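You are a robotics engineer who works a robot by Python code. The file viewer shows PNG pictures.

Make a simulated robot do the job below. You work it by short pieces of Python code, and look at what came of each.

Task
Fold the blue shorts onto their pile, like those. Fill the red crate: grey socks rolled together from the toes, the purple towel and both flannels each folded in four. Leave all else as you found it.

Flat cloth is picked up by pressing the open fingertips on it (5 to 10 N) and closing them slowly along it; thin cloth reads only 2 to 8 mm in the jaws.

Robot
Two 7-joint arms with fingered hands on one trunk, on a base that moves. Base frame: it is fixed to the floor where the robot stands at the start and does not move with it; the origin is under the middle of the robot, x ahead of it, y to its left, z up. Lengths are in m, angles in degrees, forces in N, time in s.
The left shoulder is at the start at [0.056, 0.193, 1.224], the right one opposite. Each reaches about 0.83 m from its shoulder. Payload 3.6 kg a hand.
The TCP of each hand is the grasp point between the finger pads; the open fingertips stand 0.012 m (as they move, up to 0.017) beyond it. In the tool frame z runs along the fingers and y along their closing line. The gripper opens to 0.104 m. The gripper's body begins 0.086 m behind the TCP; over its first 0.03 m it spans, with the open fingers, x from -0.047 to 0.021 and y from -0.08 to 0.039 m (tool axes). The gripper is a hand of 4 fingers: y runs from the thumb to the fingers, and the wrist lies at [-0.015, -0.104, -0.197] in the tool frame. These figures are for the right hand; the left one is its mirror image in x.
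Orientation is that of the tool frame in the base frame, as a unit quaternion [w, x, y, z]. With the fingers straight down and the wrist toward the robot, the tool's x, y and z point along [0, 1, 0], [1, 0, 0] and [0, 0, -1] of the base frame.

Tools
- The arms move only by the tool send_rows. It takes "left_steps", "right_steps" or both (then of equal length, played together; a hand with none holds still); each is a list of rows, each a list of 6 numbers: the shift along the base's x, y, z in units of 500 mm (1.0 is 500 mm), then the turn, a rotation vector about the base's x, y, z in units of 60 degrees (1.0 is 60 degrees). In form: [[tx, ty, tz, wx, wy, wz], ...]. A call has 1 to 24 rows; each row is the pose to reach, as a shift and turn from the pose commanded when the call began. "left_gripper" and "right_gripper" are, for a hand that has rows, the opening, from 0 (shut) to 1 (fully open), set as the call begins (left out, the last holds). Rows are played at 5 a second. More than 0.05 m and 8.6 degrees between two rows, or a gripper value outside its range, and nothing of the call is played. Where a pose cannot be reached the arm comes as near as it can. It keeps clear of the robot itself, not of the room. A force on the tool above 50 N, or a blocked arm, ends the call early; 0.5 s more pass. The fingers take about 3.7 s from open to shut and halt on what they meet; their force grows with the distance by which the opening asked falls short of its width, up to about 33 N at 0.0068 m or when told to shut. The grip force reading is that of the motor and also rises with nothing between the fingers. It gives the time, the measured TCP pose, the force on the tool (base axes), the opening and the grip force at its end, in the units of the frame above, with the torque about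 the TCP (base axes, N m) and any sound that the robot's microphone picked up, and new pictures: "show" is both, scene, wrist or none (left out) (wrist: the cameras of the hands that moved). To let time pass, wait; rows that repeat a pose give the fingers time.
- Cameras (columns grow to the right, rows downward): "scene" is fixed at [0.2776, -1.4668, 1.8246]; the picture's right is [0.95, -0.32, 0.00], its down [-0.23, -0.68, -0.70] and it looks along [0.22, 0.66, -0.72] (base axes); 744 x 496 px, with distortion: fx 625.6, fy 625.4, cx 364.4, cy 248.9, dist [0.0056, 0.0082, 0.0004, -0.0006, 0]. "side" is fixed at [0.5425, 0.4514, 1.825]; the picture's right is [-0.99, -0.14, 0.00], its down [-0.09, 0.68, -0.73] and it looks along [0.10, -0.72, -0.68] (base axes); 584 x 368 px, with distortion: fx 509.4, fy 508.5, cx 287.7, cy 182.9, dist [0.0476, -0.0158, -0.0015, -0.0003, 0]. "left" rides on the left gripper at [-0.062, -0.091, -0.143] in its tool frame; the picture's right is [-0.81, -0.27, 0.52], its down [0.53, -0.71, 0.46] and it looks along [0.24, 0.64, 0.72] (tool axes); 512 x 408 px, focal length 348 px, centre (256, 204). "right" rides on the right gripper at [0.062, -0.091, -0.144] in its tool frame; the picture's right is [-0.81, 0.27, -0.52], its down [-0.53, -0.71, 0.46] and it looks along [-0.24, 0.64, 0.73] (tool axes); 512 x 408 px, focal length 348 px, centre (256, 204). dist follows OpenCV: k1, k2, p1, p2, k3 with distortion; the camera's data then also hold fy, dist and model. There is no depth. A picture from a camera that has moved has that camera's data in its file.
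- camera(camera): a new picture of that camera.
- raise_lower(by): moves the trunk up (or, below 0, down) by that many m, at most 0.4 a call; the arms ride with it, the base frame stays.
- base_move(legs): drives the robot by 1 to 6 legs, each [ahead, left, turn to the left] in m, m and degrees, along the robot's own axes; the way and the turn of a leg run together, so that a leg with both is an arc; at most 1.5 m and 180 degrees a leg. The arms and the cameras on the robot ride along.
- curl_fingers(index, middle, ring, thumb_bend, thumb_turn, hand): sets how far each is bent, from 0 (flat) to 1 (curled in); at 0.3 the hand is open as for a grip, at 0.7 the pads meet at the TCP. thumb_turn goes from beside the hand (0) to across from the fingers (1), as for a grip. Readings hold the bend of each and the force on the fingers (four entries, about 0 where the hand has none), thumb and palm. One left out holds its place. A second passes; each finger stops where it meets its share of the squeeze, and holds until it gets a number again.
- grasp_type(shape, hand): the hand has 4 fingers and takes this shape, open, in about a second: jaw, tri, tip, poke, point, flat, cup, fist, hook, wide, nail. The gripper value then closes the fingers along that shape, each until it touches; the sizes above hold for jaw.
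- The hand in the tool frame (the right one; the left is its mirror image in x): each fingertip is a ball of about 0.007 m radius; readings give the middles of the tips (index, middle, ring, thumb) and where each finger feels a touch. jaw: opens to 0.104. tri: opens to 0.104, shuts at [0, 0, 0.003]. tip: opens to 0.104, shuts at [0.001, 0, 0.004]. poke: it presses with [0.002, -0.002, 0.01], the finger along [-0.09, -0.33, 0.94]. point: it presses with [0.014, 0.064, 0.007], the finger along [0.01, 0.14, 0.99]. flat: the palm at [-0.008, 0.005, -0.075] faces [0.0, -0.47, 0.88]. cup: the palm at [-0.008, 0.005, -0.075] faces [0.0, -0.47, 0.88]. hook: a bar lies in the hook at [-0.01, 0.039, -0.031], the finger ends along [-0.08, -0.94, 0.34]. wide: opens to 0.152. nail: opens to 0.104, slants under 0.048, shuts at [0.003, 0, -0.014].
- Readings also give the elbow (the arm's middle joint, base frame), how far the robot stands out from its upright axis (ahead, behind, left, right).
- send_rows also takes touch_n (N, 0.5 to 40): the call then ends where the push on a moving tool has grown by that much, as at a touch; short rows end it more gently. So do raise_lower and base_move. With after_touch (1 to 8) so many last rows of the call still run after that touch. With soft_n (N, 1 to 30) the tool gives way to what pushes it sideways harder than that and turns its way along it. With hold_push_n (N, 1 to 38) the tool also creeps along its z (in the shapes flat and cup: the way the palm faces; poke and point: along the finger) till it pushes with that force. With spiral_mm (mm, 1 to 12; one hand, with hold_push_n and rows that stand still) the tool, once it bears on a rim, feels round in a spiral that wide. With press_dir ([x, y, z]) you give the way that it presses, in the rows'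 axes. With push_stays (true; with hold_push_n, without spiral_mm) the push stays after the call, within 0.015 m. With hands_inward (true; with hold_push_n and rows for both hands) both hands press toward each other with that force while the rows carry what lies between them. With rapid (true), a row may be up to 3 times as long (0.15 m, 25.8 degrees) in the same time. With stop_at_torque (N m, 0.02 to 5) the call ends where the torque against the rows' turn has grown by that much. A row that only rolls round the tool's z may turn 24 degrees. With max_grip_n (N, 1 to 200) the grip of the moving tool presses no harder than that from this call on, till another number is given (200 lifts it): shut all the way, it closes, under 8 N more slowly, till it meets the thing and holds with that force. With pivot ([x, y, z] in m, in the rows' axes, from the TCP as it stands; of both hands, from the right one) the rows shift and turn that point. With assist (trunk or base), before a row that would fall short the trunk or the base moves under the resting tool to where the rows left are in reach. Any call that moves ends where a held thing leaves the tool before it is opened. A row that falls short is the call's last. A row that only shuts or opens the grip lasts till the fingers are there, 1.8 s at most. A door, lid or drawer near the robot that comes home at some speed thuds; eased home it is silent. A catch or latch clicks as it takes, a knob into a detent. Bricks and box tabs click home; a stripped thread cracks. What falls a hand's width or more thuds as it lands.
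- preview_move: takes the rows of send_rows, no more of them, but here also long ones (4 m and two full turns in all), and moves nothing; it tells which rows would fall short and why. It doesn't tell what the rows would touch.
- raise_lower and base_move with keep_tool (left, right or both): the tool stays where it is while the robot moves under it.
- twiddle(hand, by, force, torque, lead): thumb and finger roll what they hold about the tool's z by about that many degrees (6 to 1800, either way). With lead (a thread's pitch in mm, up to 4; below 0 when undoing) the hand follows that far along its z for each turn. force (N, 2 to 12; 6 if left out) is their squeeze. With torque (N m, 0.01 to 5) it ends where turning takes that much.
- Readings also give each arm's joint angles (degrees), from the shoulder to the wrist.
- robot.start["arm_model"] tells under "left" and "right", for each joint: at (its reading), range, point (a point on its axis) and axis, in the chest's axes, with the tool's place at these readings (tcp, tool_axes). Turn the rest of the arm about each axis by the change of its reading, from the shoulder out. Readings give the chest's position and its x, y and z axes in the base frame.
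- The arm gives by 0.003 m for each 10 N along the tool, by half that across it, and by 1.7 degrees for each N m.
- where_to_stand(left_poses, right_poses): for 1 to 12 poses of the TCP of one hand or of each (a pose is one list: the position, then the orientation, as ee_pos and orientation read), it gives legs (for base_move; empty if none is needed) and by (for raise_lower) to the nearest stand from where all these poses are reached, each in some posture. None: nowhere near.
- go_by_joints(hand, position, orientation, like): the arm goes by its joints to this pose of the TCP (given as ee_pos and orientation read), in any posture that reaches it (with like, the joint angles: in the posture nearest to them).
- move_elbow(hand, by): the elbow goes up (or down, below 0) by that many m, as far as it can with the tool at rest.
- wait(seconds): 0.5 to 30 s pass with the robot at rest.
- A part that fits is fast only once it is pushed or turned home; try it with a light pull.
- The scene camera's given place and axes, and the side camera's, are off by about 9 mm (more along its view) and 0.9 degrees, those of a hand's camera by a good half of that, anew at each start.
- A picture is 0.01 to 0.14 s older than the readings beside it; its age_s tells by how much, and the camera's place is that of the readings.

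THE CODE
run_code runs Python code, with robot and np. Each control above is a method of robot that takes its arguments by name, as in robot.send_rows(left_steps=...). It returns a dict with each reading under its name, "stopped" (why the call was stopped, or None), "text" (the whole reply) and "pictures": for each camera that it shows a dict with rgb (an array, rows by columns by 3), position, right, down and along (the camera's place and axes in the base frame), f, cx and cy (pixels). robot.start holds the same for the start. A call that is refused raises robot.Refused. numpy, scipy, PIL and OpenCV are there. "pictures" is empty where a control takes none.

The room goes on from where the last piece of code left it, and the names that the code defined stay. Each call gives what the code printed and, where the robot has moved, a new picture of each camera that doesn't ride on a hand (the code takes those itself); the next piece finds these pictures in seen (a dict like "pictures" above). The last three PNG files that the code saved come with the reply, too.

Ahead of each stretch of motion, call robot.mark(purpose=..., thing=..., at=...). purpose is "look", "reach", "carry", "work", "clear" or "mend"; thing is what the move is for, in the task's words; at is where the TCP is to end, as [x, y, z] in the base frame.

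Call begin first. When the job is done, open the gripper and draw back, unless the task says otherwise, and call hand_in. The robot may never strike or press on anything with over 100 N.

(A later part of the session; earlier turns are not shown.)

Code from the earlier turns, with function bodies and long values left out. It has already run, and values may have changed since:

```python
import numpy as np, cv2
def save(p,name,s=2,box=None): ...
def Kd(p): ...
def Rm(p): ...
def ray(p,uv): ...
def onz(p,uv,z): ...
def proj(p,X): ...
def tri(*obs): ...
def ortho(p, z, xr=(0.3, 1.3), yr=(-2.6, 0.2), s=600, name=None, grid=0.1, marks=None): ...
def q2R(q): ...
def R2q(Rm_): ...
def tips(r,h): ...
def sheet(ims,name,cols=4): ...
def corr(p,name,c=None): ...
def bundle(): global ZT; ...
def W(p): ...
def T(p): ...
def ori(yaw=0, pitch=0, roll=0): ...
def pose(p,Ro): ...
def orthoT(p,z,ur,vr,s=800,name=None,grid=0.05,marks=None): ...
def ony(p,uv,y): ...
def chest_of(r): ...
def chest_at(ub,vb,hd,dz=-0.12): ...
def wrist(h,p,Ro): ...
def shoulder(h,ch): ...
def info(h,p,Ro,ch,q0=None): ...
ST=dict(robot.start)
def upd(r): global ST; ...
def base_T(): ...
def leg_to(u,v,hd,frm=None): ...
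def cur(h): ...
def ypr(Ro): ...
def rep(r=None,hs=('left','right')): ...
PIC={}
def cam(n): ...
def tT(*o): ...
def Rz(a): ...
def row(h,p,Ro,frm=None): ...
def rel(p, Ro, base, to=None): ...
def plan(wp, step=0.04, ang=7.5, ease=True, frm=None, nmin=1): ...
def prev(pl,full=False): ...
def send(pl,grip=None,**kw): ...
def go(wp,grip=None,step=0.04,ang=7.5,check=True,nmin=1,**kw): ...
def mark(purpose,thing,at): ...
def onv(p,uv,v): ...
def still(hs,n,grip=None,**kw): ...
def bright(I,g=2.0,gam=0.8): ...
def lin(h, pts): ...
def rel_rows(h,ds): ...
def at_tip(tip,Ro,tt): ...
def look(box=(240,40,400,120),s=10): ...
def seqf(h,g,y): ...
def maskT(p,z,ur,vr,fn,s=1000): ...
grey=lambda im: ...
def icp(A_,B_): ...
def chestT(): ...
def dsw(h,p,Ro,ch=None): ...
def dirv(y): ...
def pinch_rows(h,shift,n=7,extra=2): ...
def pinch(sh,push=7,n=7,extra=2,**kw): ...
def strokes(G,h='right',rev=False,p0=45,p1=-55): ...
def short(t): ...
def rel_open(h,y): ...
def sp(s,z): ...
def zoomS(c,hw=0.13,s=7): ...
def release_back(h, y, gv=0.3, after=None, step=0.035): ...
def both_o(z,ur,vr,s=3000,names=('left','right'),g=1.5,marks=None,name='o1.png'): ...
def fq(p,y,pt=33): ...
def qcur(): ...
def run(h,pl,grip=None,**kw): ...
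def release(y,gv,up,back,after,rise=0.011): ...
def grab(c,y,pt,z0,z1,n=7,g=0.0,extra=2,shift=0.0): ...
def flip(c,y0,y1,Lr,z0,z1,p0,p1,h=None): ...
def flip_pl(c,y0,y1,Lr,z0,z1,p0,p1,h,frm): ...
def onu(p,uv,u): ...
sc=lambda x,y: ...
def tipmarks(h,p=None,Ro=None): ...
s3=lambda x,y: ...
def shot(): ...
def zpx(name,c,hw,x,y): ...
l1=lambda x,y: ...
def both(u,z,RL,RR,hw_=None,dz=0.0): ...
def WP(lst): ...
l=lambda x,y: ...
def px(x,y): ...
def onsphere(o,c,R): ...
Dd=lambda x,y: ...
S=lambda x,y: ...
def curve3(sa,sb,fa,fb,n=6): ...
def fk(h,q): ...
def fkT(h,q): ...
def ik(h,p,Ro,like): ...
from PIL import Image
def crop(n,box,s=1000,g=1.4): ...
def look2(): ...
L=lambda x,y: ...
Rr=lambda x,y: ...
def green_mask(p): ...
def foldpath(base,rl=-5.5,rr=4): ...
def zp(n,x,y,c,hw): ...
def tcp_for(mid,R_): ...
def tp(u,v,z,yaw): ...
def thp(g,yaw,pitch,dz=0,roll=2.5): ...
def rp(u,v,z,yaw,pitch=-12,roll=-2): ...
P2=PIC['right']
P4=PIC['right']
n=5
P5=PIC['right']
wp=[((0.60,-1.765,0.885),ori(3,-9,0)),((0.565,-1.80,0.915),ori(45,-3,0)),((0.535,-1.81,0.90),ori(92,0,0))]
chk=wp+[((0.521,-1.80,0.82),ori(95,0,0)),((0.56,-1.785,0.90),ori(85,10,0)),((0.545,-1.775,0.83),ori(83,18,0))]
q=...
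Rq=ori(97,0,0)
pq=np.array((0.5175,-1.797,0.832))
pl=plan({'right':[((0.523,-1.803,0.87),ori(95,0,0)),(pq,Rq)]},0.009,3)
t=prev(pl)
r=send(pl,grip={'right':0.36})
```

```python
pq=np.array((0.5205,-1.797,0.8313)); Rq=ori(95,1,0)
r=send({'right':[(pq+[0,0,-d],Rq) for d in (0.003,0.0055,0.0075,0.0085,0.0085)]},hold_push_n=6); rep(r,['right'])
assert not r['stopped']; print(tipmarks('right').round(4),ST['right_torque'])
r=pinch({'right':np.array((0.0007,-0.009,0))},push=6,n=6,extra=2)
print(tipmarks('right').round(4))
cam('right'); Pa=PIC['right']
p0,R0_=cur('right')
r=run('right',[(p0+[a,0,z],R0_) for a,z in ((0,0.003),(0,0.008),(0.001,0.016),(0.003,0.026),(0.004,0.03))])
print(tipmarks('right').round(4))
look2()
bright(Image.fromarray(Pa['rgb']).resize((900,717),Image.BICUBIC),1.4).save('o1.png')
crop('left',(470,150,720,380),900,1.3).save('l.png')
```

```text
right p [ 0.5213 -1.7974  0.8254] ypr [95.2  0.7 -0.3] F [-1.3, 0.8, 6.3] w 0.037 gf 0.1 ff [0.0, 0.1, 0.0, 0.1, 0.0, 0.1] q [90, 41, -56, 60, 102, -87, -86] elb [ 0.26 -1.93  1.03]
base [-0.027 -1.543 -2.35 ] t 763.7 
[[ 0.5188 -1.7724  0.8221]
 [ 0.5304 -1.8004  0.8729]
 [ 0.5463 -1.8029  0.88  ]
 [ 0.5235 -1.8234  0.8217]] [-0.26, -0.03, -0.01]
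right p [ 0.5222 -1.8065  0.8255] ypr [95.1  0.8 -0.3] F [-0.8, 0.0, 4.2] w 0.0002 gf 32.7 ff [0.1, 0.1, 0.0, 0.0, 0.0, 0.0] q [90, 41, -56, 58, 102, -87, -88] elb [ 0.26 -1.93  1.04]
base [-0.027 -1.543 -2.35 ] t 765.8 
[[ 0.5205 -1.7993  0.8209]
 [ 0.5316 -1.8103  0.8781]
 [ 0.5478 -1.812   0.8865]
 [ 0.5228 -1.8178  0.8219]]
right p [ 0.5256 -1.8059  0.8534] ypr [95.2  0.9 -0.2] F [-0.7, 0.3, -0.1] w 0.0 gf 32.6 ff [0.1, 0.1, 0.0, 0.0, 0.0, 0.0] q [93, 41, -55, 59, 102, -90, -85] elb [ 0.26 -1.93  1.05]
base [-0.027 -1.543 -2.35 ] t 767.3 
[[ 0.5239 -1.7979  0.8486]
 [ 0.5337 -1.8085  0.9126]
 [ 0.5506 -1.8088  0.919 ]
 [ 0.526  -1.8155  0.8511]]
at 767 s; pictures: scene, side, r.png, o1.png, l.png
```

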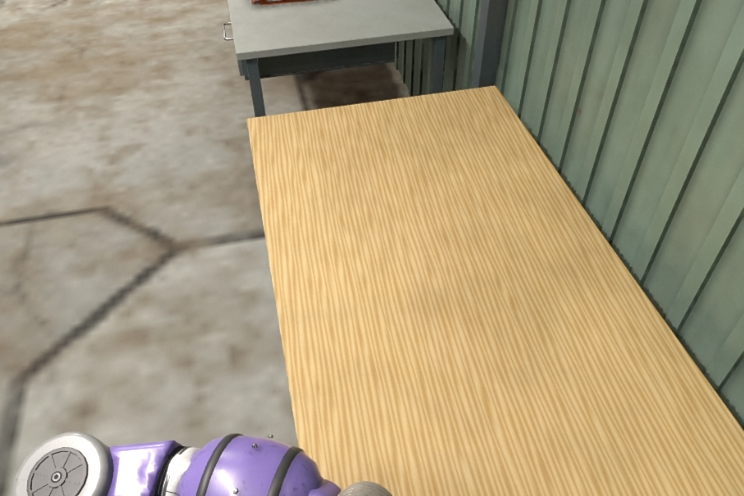

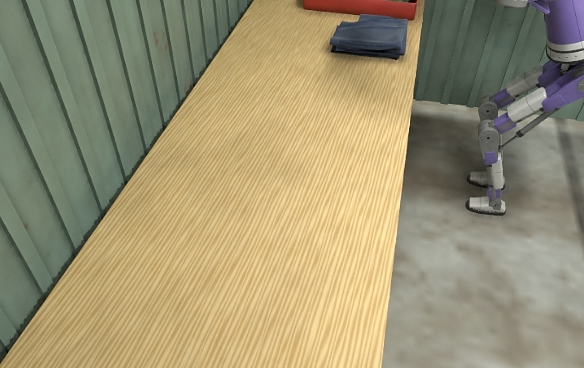

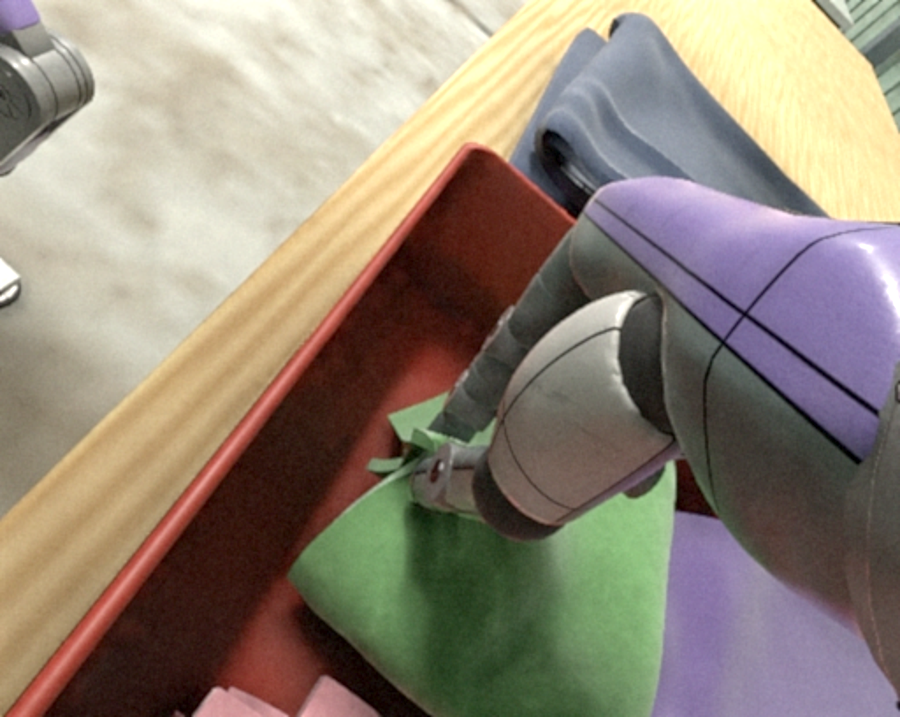

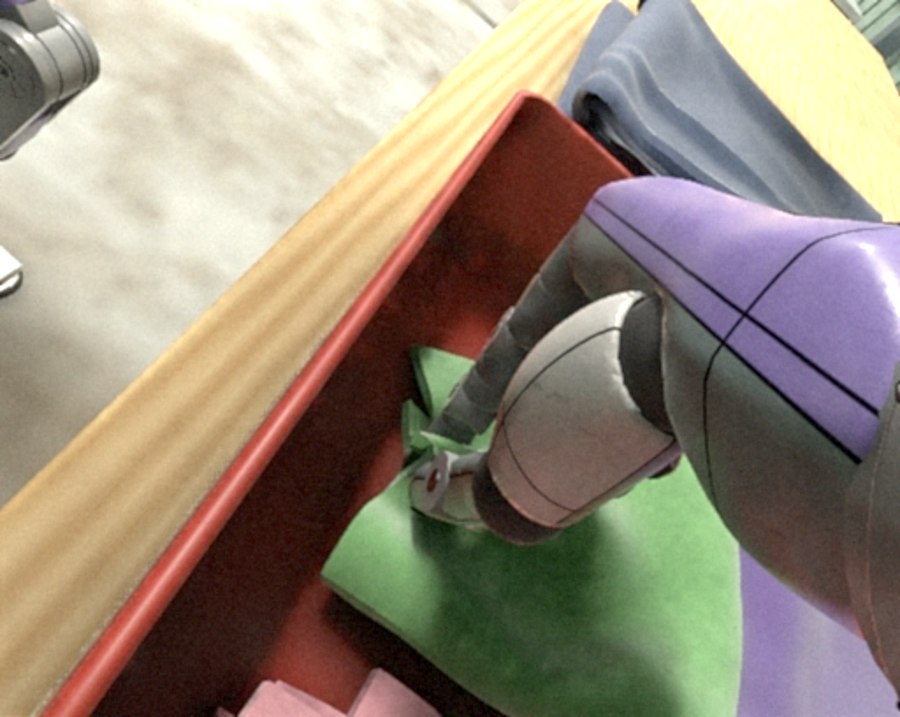

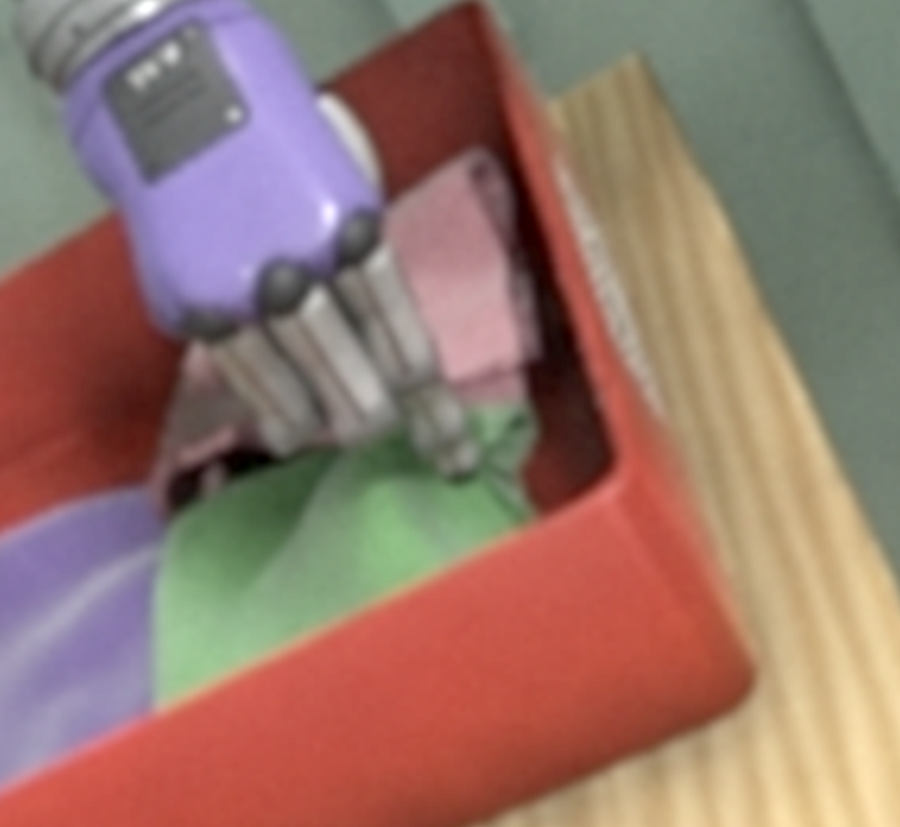

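```python
r=go({'right':[((0.54,-1.803,0.88),ori(93,2,0)),((0.565,-1.80,0.905),ori(90,3,0))]},step=0.015)
look2()
crop('left',(470,130,720,380),900,1.3).save('l.png')
bright(orthoT(PIC['right'],0.81,(0.47,0.68),(-1.90,-1.68),4000,grid=0.02),1.6).save('o1.png')
```

```text
right p [ 0.5651 -1.8009  0.9051] ypr [90.3  2.6  0.1] F [-0.9, 1.1, 0.2] w 0.0 gf 33.0 ff [0.0, 0.1, 0.1, 0.0, 0.0, 0.1] q [101, 35, -54, 46, 101, -94, -84] elb [ 0.29 -1.9   1.08]
base [-0.027 -1.543 -2.35 ] t 769.0
at 769 s; pictures: scene, side, r.png, l.png, o1.png
```

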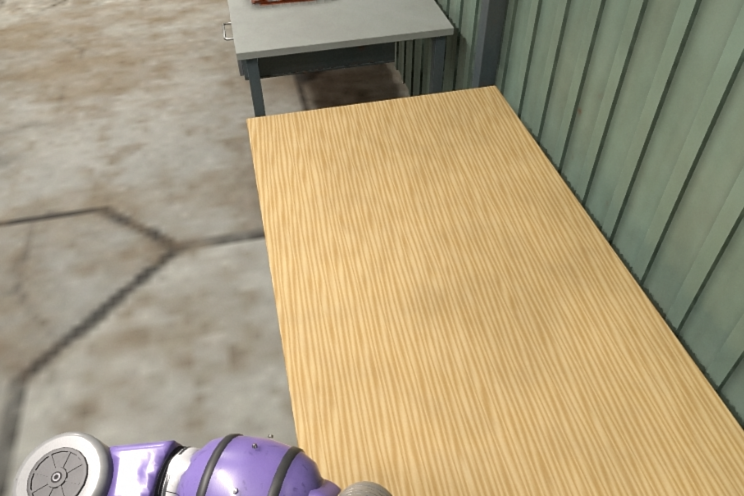

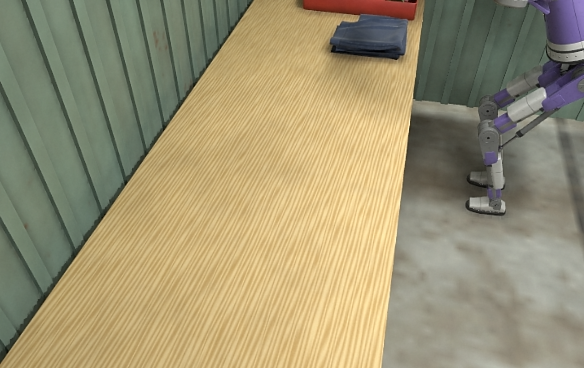

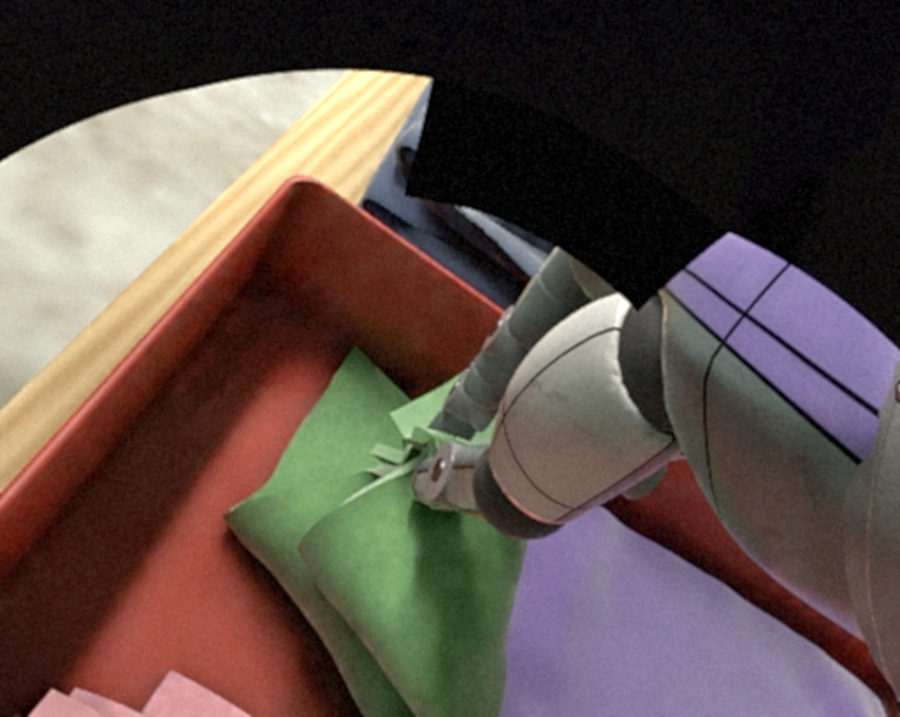

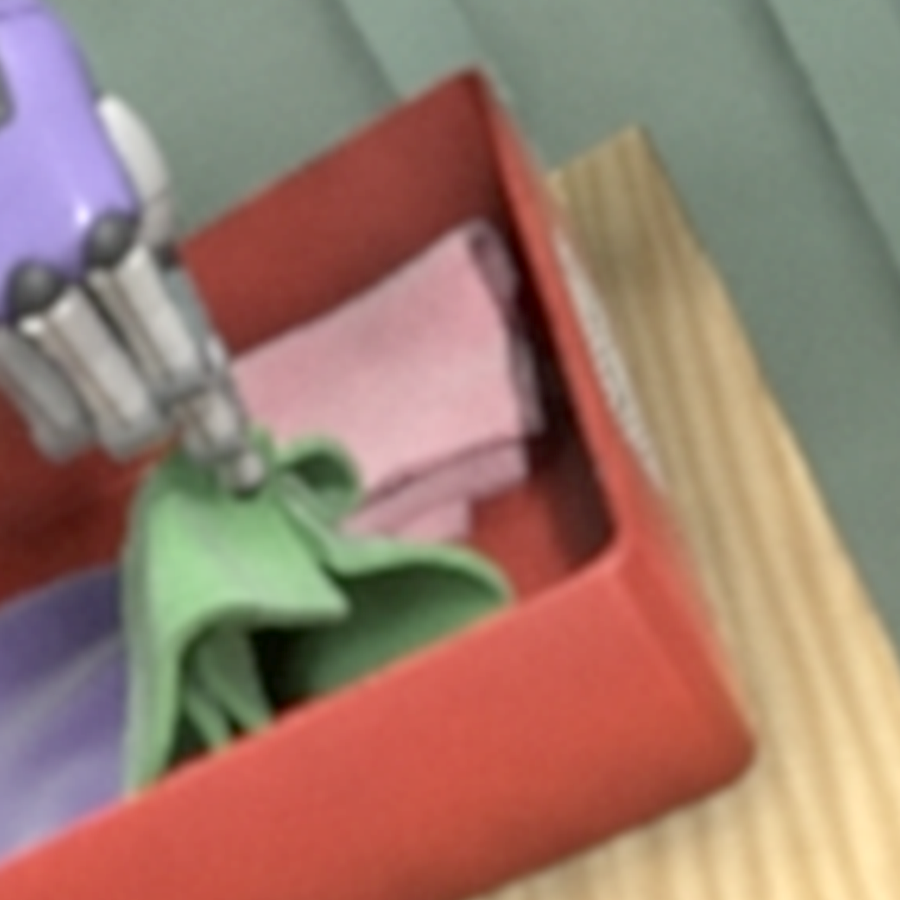

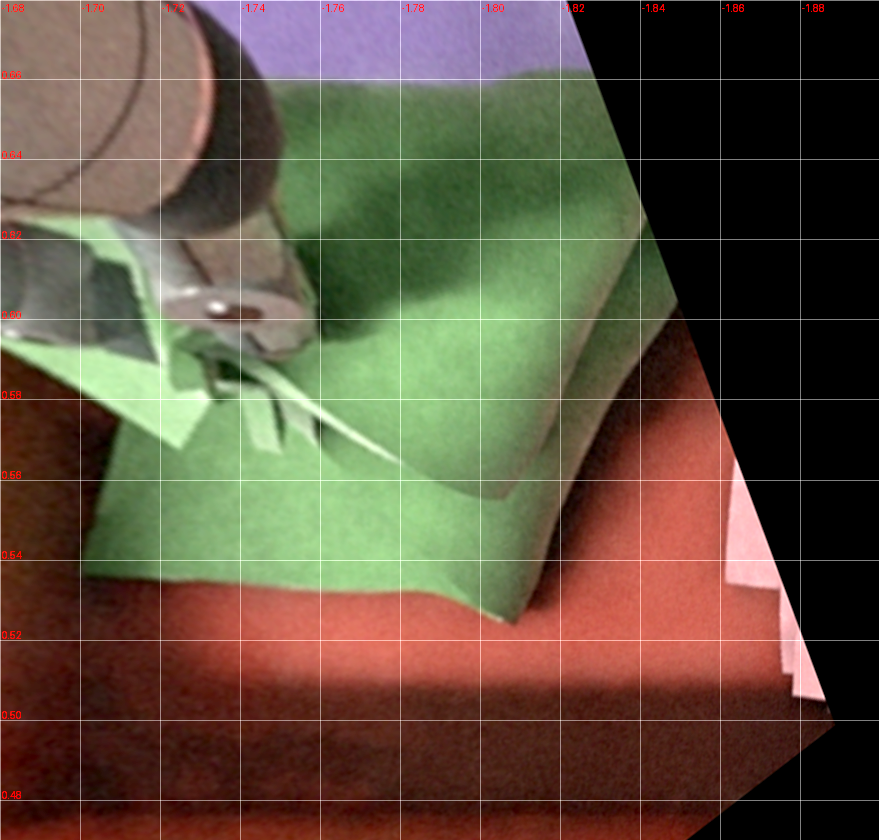

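```python
mark('mend','green flannel',(0.539,-1.784,0.829))
wp=[((0.569,-1.786,0.897),ori(86,4,0)),((0.553,-1.781,0.875),ori(85,4,0)),((0.541,-1.782,0.85),ori(85,3,0)),((0.538,-1.784,0.832),ori(85,2,0))]
r=go({'right':wp},step=0.012)
look2()
crop('left',(470,130,720,380),900,1.3).save('l.png')
bright(orthoT(PIC['right'],0.815,(0.47,0.68),(-1.90,-1.68),4000,grid=0.02),1.6).save('o1.png')
```

```text
right p [ 0.5378 -1.783   0.8325] ypr [84.9  2.6  0. ] F [-0.3, 0.5, 2.2] w 0.0 gf 32.9 ff [0.1, 0.1, 0.1, 0.0, 0.1, 0.0] q [89, 41, -54, 62, 102, -81, -76] elb [ 0.26 -1.93  1.03]
base [-0.027 -1.543 -2.35 ] t 771.1
at 771 s; pictures: scene, side, r.png, l.png, o1.png
```

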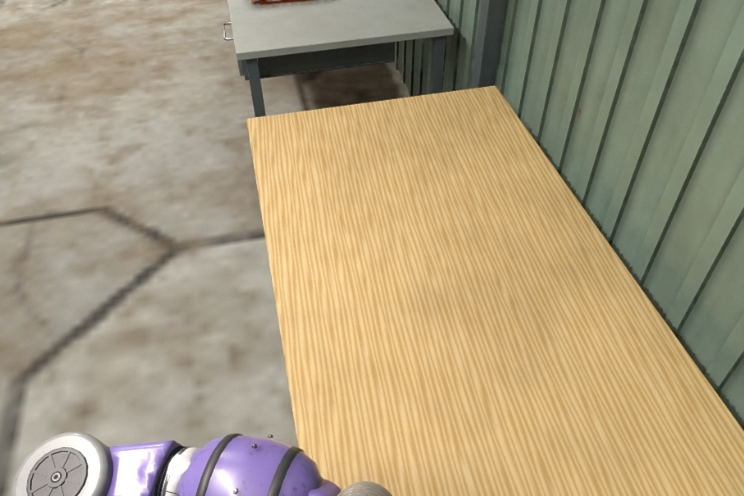

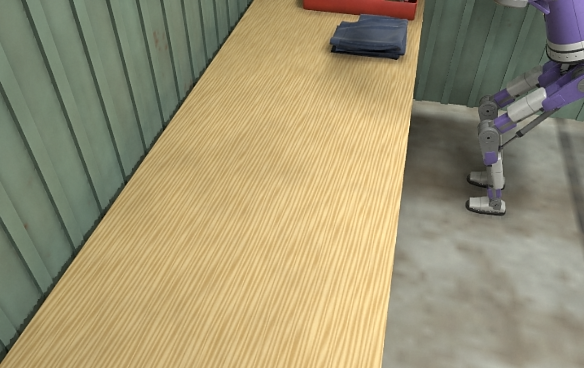

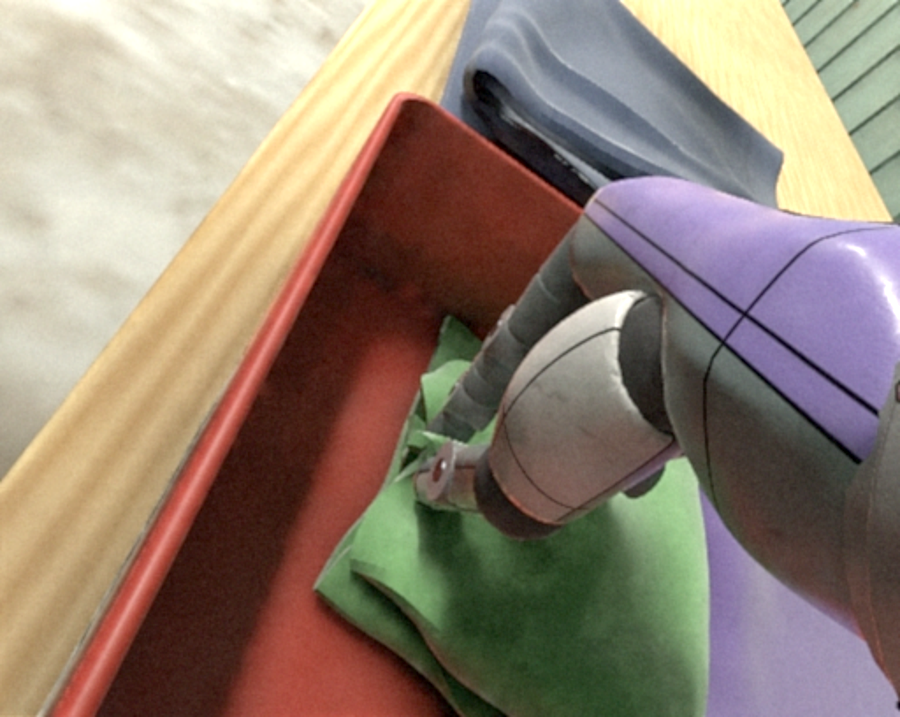

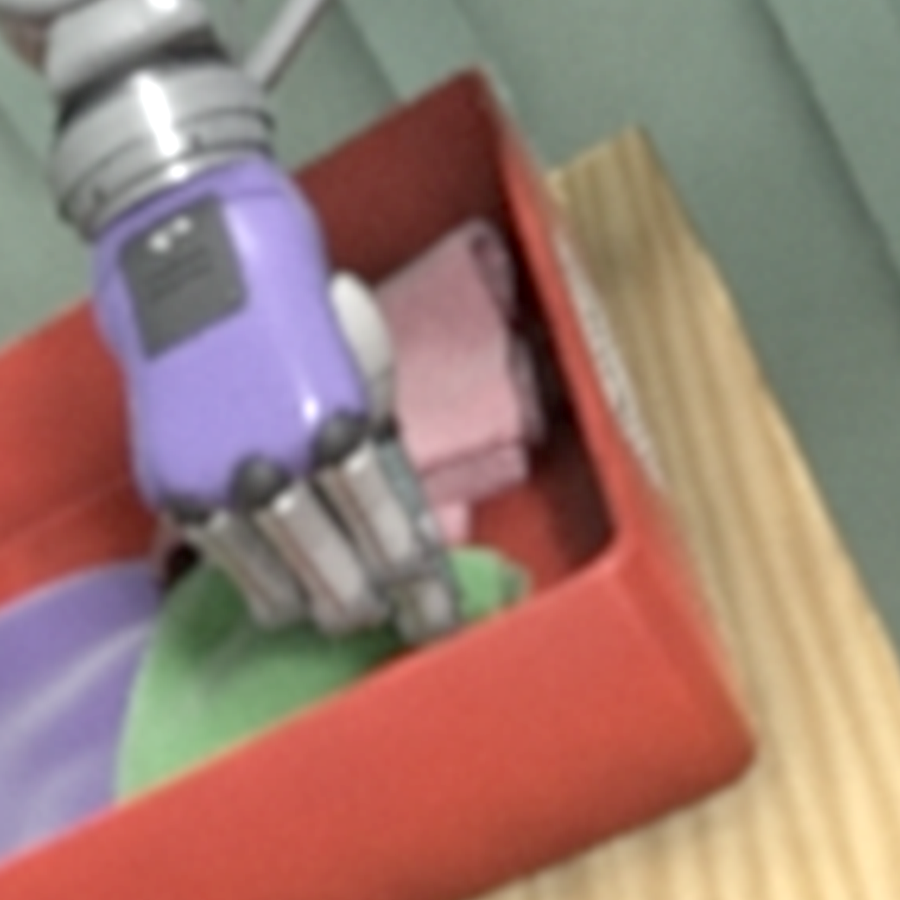

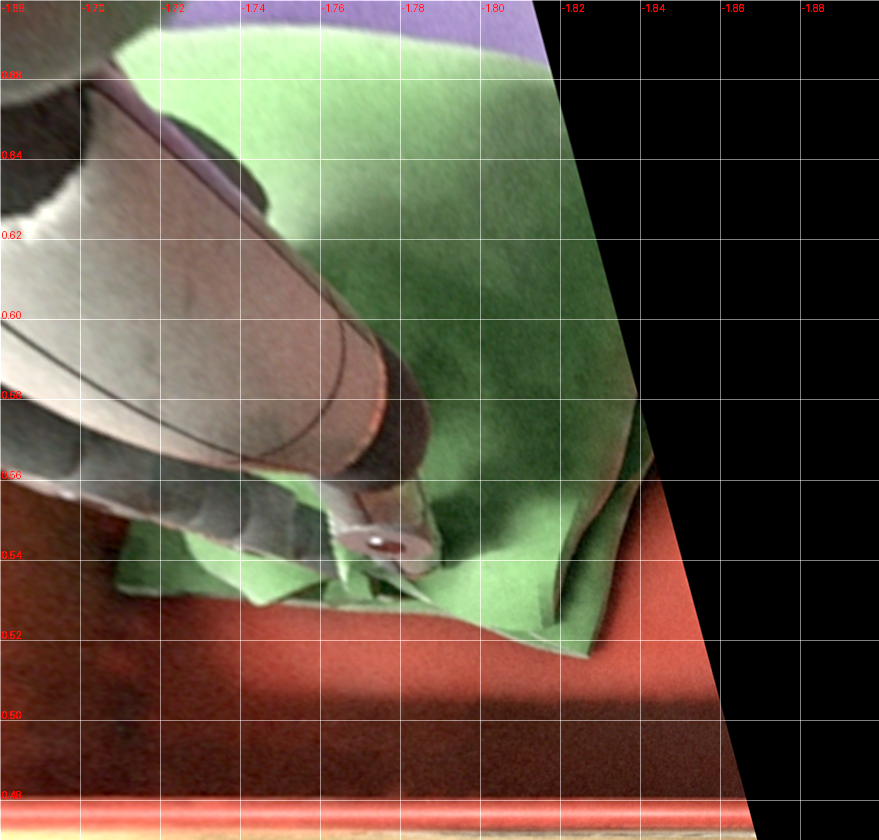

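```python
p0,R0_=cur('right')
mark('clear','green flannel',p0+[0,-0.02,0.065])
seq=[(0.002,0.0015),(0.004,0.002),(0.007,0.002),(0.010,0.002),(0.012,0.002),(0.014,0.003),(0.014,0.006),(0.012,0.014),(0.004,0.03),(-0.008,0.048),(-0.016,0.056)]
pl=[(p0+[0,a,z],ori(85,2.5+min(4,i),0)) for i,(a,z) in enumerate(seq)]
r=run('right',pl,grip=0.33)
look2()
crop('left',(470,130,720,380),900,1.3).save('l.png')
bright(orthoT(PIC['right'],0.815,(0.47,0.70),(-1.90,-1.68),4000,grid=0.02),1.6).save('o1.png')
```

```text
right p [ 0.5378 -1.7991  0.888 ] ypr [84.9  6.2 -0.2] F [-0.5, 0.6, 0.2] w 0.0317 gf 0.0 ff [0.0, 0.0, 0.0, 0.0, 0.0, 0.1] q [92, 43, -50, 62, 105, -86, -76] elb [ 0.25 -1.94  1.05]
base [-0.027 -1.543 -2.35 ] t 773.8
at 774 s; pictures: scene, side, r.png, l.png, o1.png
```

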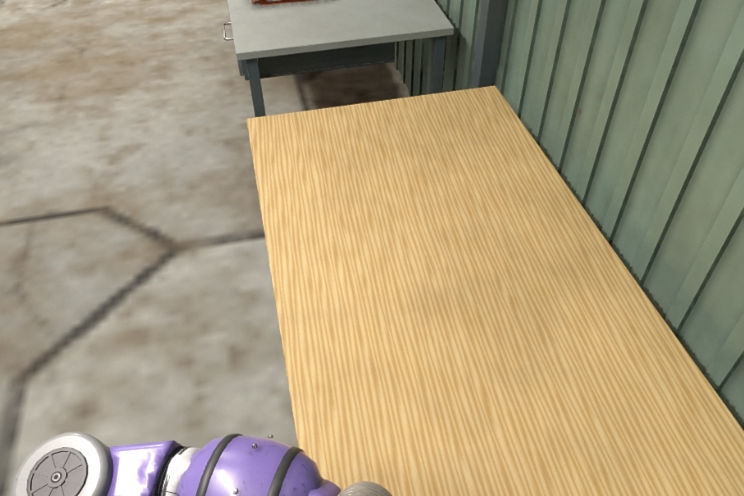

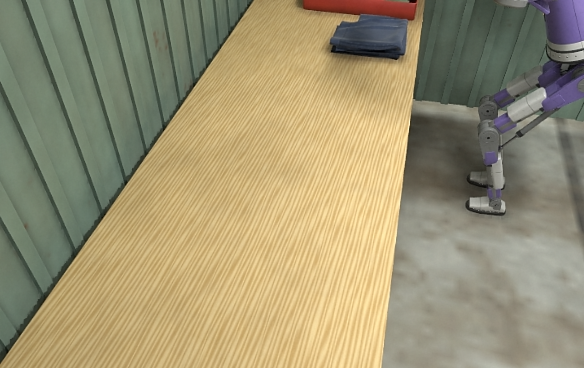

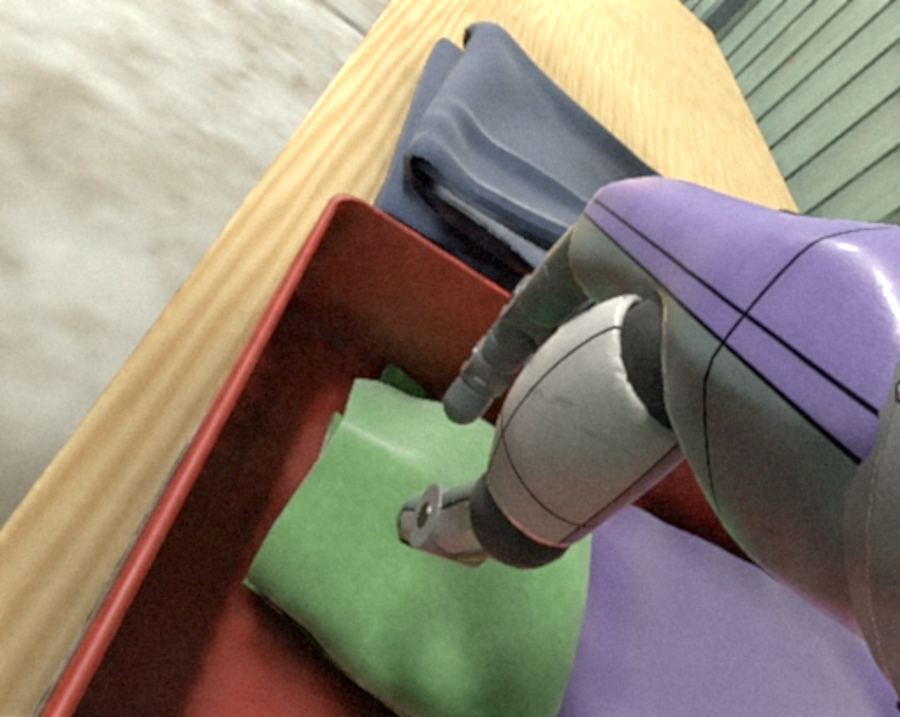

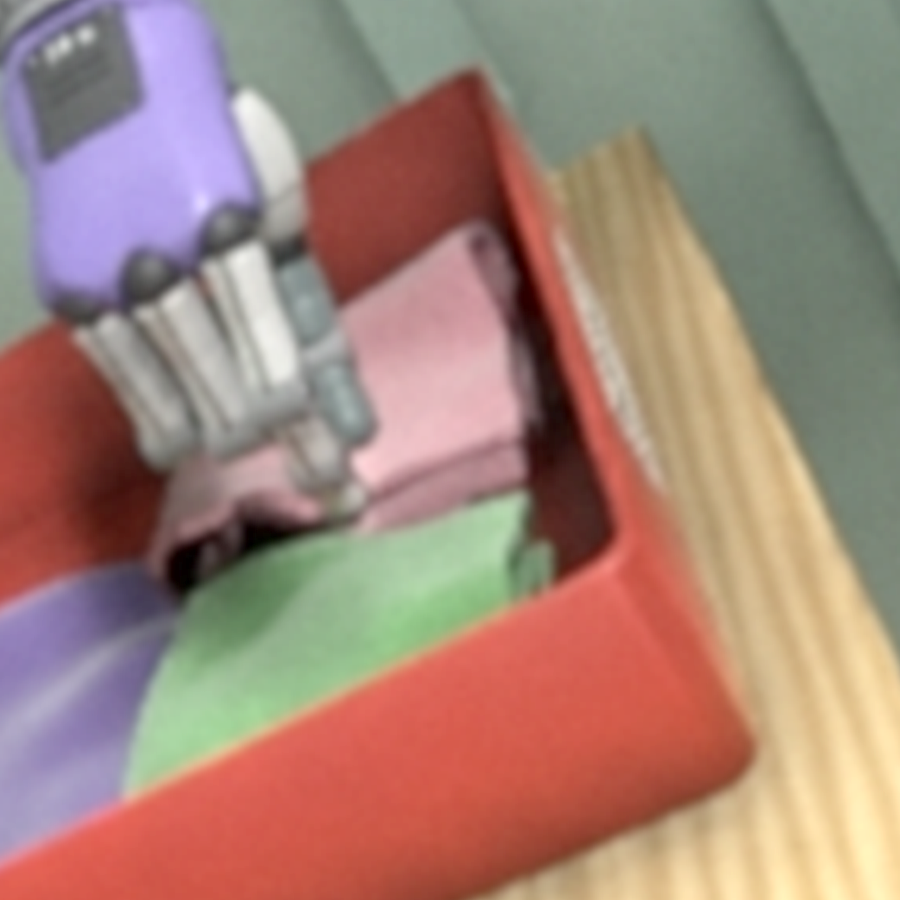

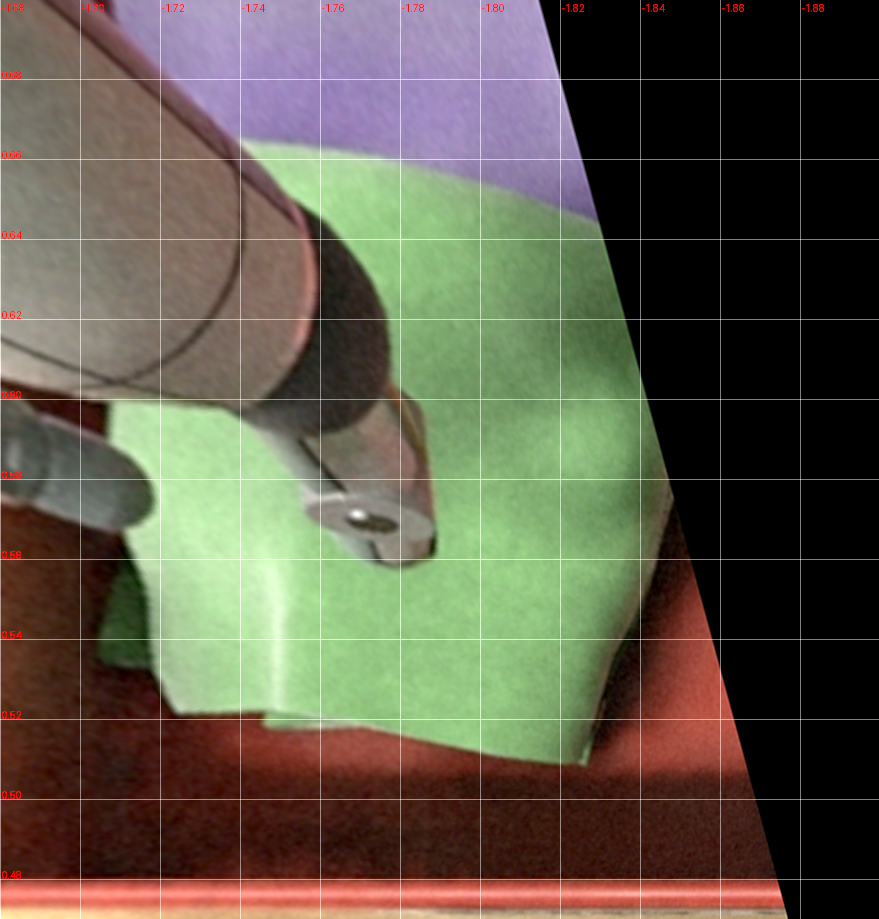

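```python
P6=PIC['right']
print('closed corner',tT((P6,px(247,583)),(PIC['left'],px(616.7,268))))
mark('clear','green flannel',(0.52,-1.82,0.955))
r=go({'right':[((0.535,-1.81,0.925),ori(55,2,0)),((0.52,-1.82,0.955),ori(5,-6,0))]},step=0.03,ang=8)
print([l for l in r['text'].split('\n') if 'lean' in l or 'stop' in l])
look2(); P7=PIC['right']
crop('left',(470,130,720,380),900,1.3).save('l.png')
acc=np.mean([cam('right')['rgb'].astype(float) for _ in range(3)],axis=0)
I=Image.fromarray((255*(acc/255)**0.7).astype(np.uint8)); kk=512/900
I.resize((1200,1100),Image.LANCZOS,box=[60*kk,240*kk,560*kk,698*kk]).save('o1.png')
```

```text
closed corner (array([ 0.5079, -1.8315,  0.8288]), [[1.0, 0.3], [0.3, -0.1]])
right p [ 0.5208 -1.8207  0.9557] ypr [ 5.  -6.2  0.1] F [-0.7, 0.1, 0.6] w 0.0353 gf 0.0 ff [0.0, 0.1, 0.1, 0.1, 0.0, 0.0] q [97, 58, -57, 104, 65, -80, 33] elb [ 0.2  -1.99  1.09]
base [-0.027 -1.543 -2.35 ] t 776.8 
['stops so far: 2']
at 777 s; pictures: scene, side, r.png, l.png, o1.png
```

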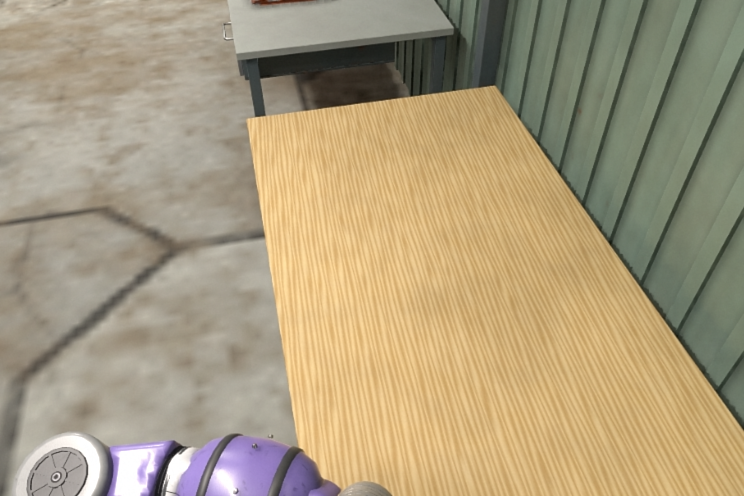

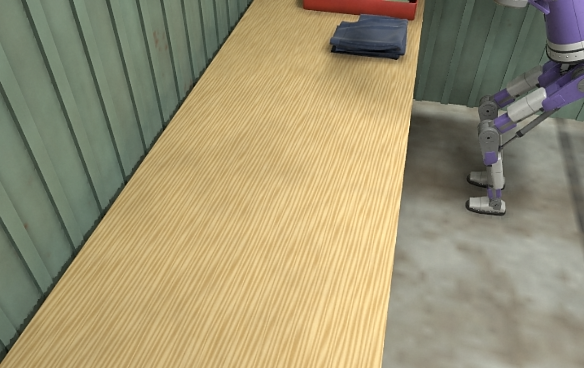

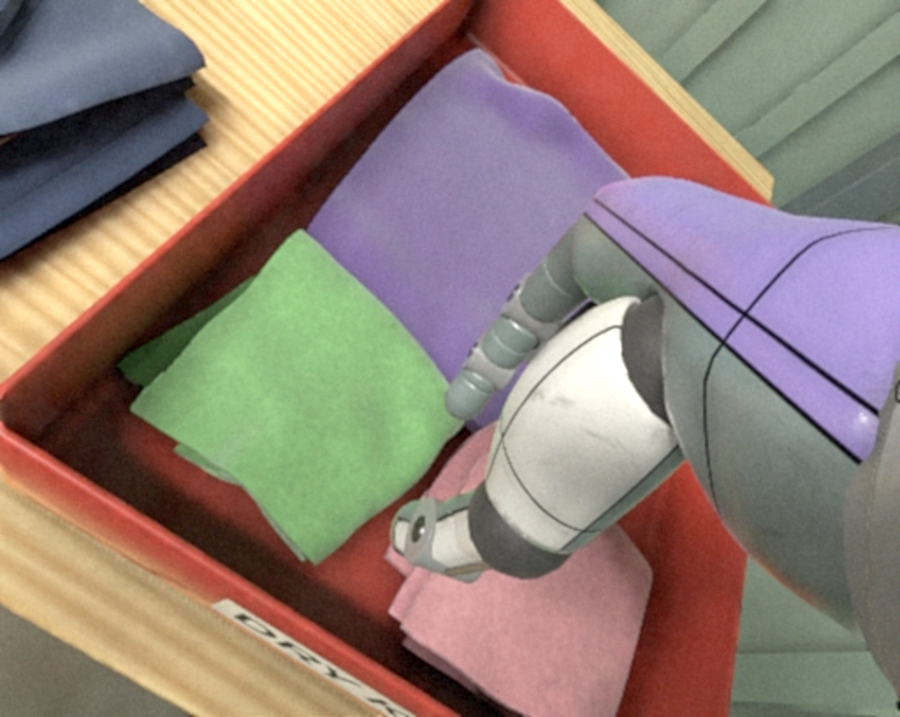

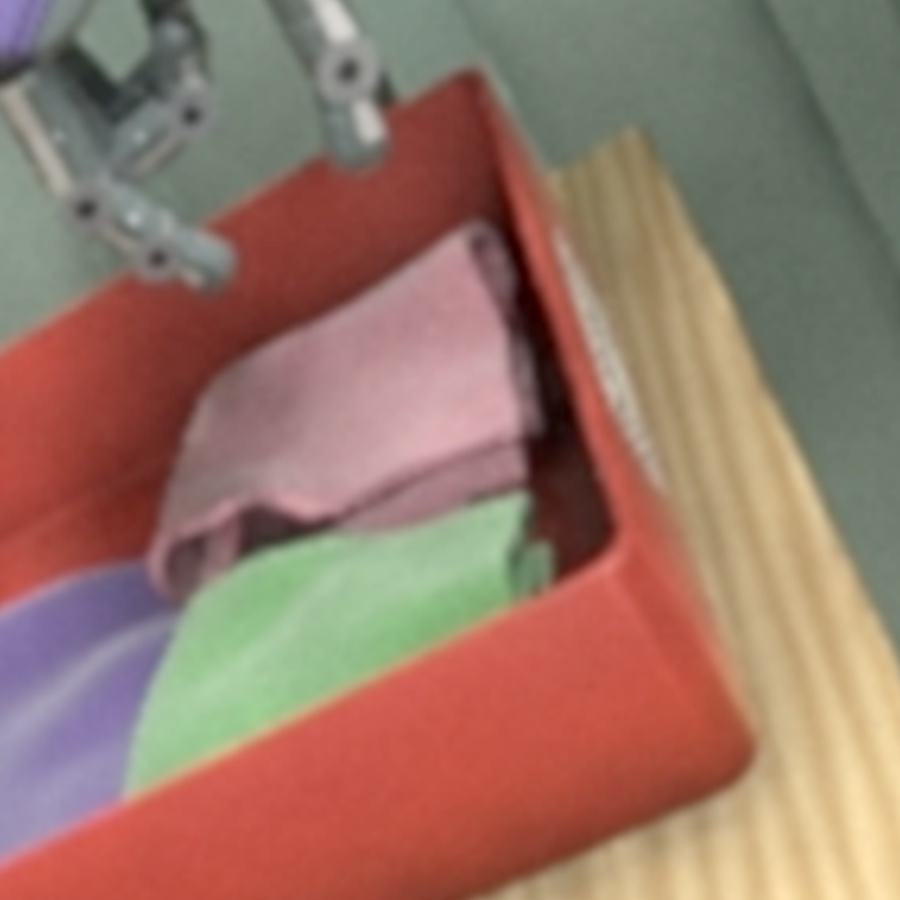

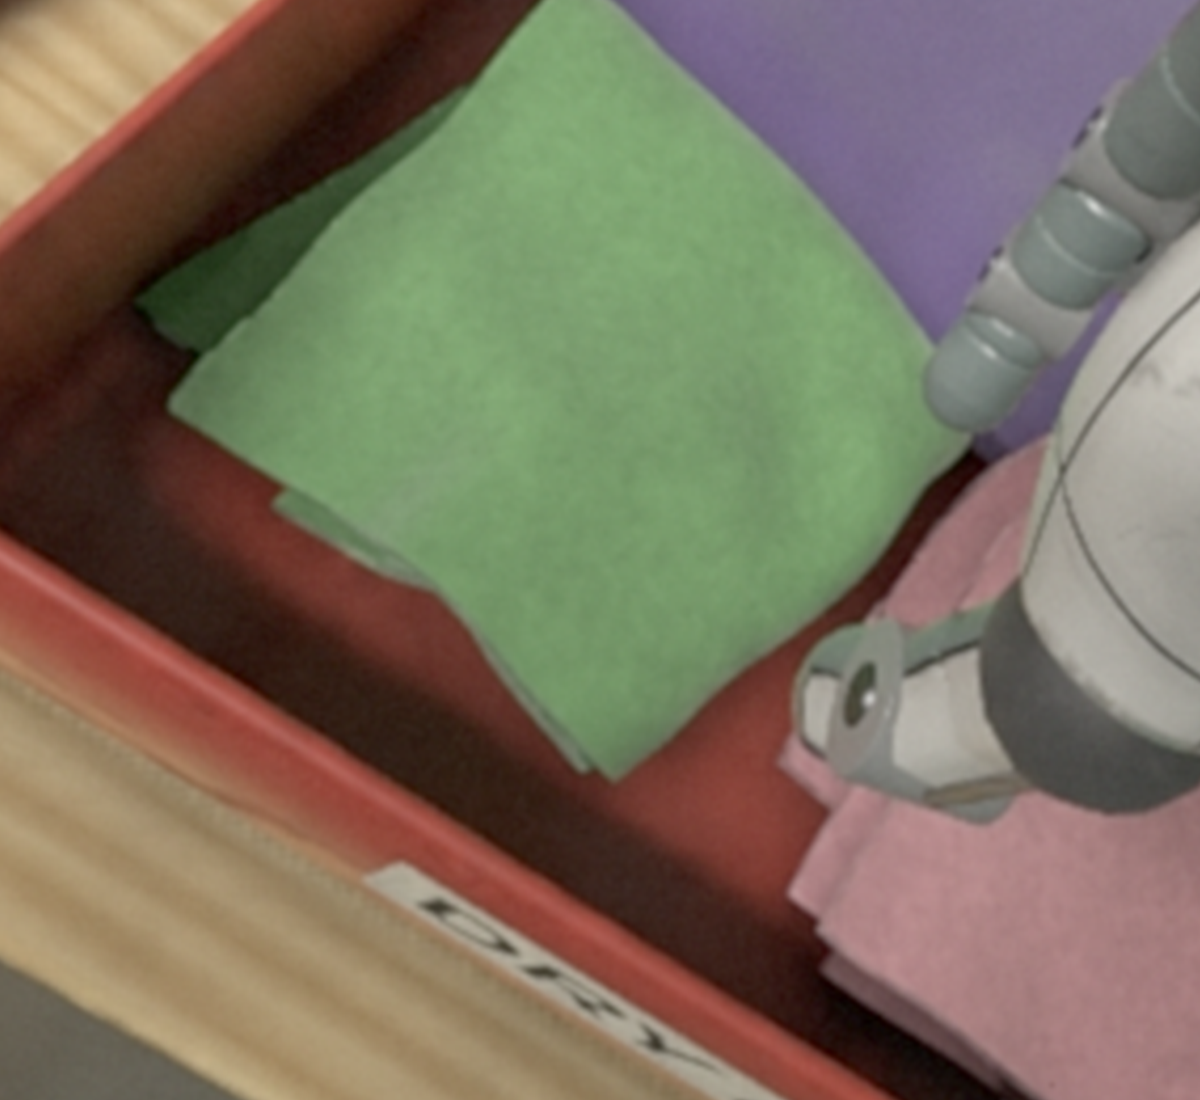

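```python
print('top corner',tT((P6,px(355,379)),(P7,px(131,410))))
print('bottom corner',tT((P6,px(388,365)),(P7,px(117,366))))
print('inner corner',tT((P6,px(335,413)),(P7,px(175,450))))
print('closed corner',tT((P6,px(247,583)),(P7,px(316,564))))
# hem profile: intersect P7 hem rays with P6 hem curve
import numpy as np
hem6=np.array([px(*a) for a in [(355,379),(349,397),(343,415),(332,437),(320,459),(300,486),(280,513),(262,547),(247,583)]])
from scipy.interpolate import interp1d
h6=interp1d(np.linspace(0,1,len(hem6)),hem6,axis=0)(np.linspace(0,1,200))
for a in [(160,428),(190,446),(220,467),(242,485),(265,512),(290,540)]:
    best=None
    for b in h6:
        X,e=tri((P7,px(*a)),(P6,tuple(b))); s=np.abs(e).sum()
        if best is None or s<best[0]: best=(s,T(X).round(3))
    print(a,best)
bright(orthoT(P7,0.825,(0.46,0.98),(-2.05,-1.68),2000,grid=0.02),1.4).save('o1.png')
```

```text
top corner (array([ 0.5231, -1.7226,  0.813 ]), [[0.8, 0.2], [-0.6, 0.7]])
bottom corner (array([ 0.5362, -1.7047,  0.8133]), [[0.7, 0.2], [-0.5, 0.6]])
inner corner (array([ 0.5181, -1.7491,  0.818 ]), [[0.4, 0.1], [-0.2, 0.3]])
closed corner (array([ 0.5082, -1.8303,  0.8256]), [[0.4, 0.1], [-0.1, 0.3]])
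(160, 428) (np.float64(2.1), array([ 0.518, -1.739,  0.832]))
(190, 446) (np.float64(2.2), array([ 0.513, -1.755,  0.849]))
(220, 467) (np.float64(0.30000000000000004), array([ 0.509, -1.769,  0.866]))
(242, 485) (np.float64(0.0), array([ 0.512, -1.781,  0.852]))
(265, 512) (np.float64(0.0), array([ 0.51 , -1.796,  0.842]))
(290, 540) (np.float64(0.0), array([ 0.507, -1.812,  0.842]))
at 777 s; pictures: o1.png
```

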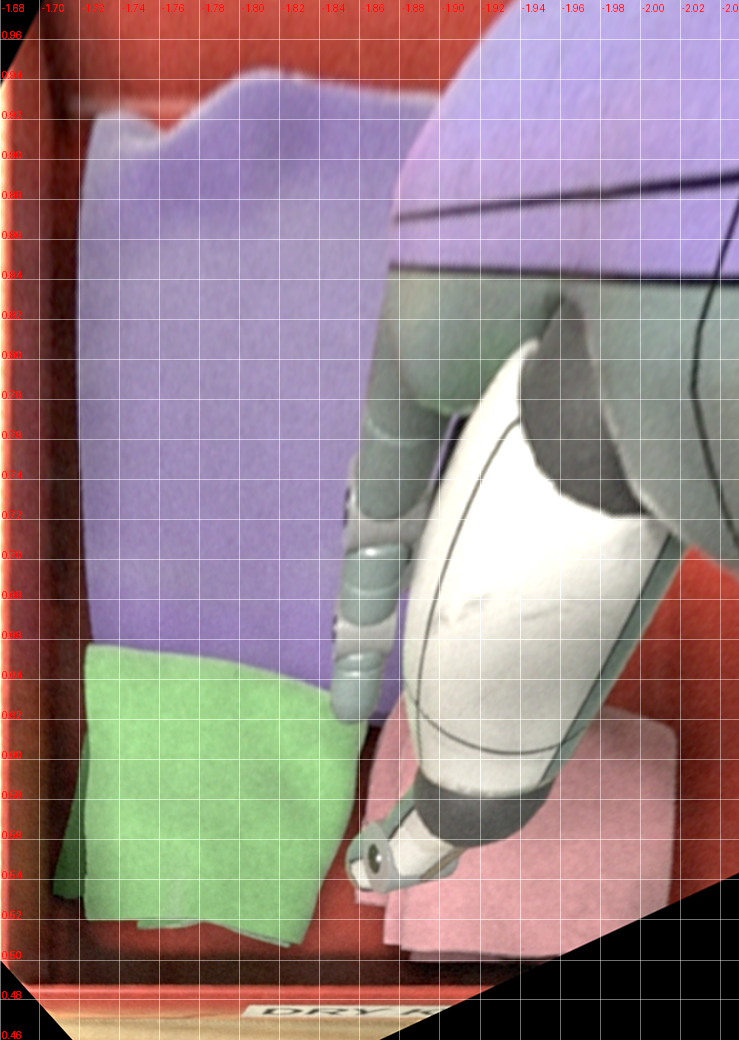

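```python
PL=PIC['left']; Lc=lambda x,y: px(470+x*250/900,130+y*250/900)
hem7=np.array([px(*a) for a in [(131,410),(160,428),(190,446),(220,467),(242,485),(265,512),(290,540),(316,564)]])
h7=interp1d(np.linspace(0,1,len(hem7)),hem7,axis=0)(np.linspace(0,1,300))
for a in [(528,497),(519,525),(510,550),(504,575),(506,598)]:
    best=None
    for b in h7:
        X,e=tri((PL,Lc(*a)),(P7,tuple(b))); s=np.abs(e).sum()
        if best is None or s<best[0]: best=(s,T(X).round(3))
    print(a,best)
for a in [(230,680),(320,615),(400,560)]:
    print('crest?',[onv(PL,Lc(*a),vv).round(3).tolist() for vv in (-1.78,-1.81)])
```

```text
(528, 497) (np.float64(0.0), array([ 0.507, -1.823,  0.834]))
(519, 525) (np.float64(0.0), array([ 0.51 , -1.801,  0.84 ]))
(510, 550) (np.float64(0.0), array([ 0.513, -1.786,  0.843]))
(504, 575) (np.float64(0.5), array([ 0.512, -1.754,  0.856]))
(506, 598) (np.float64(1.5), array([ 0.515, -1.754,  0.849]))
crest? [[0.6, -1.78, 0.85], [0.61, -1.81, 0.832]]
crest? [[0.567, -1.78, 0.856], [0.575, -1.81, 0.838]]
crest? [[0.539, -1.78, 0.86], [0.546, -1.81, 0.842]]
at 777 s; pictures: none, as the robot has not moved
```

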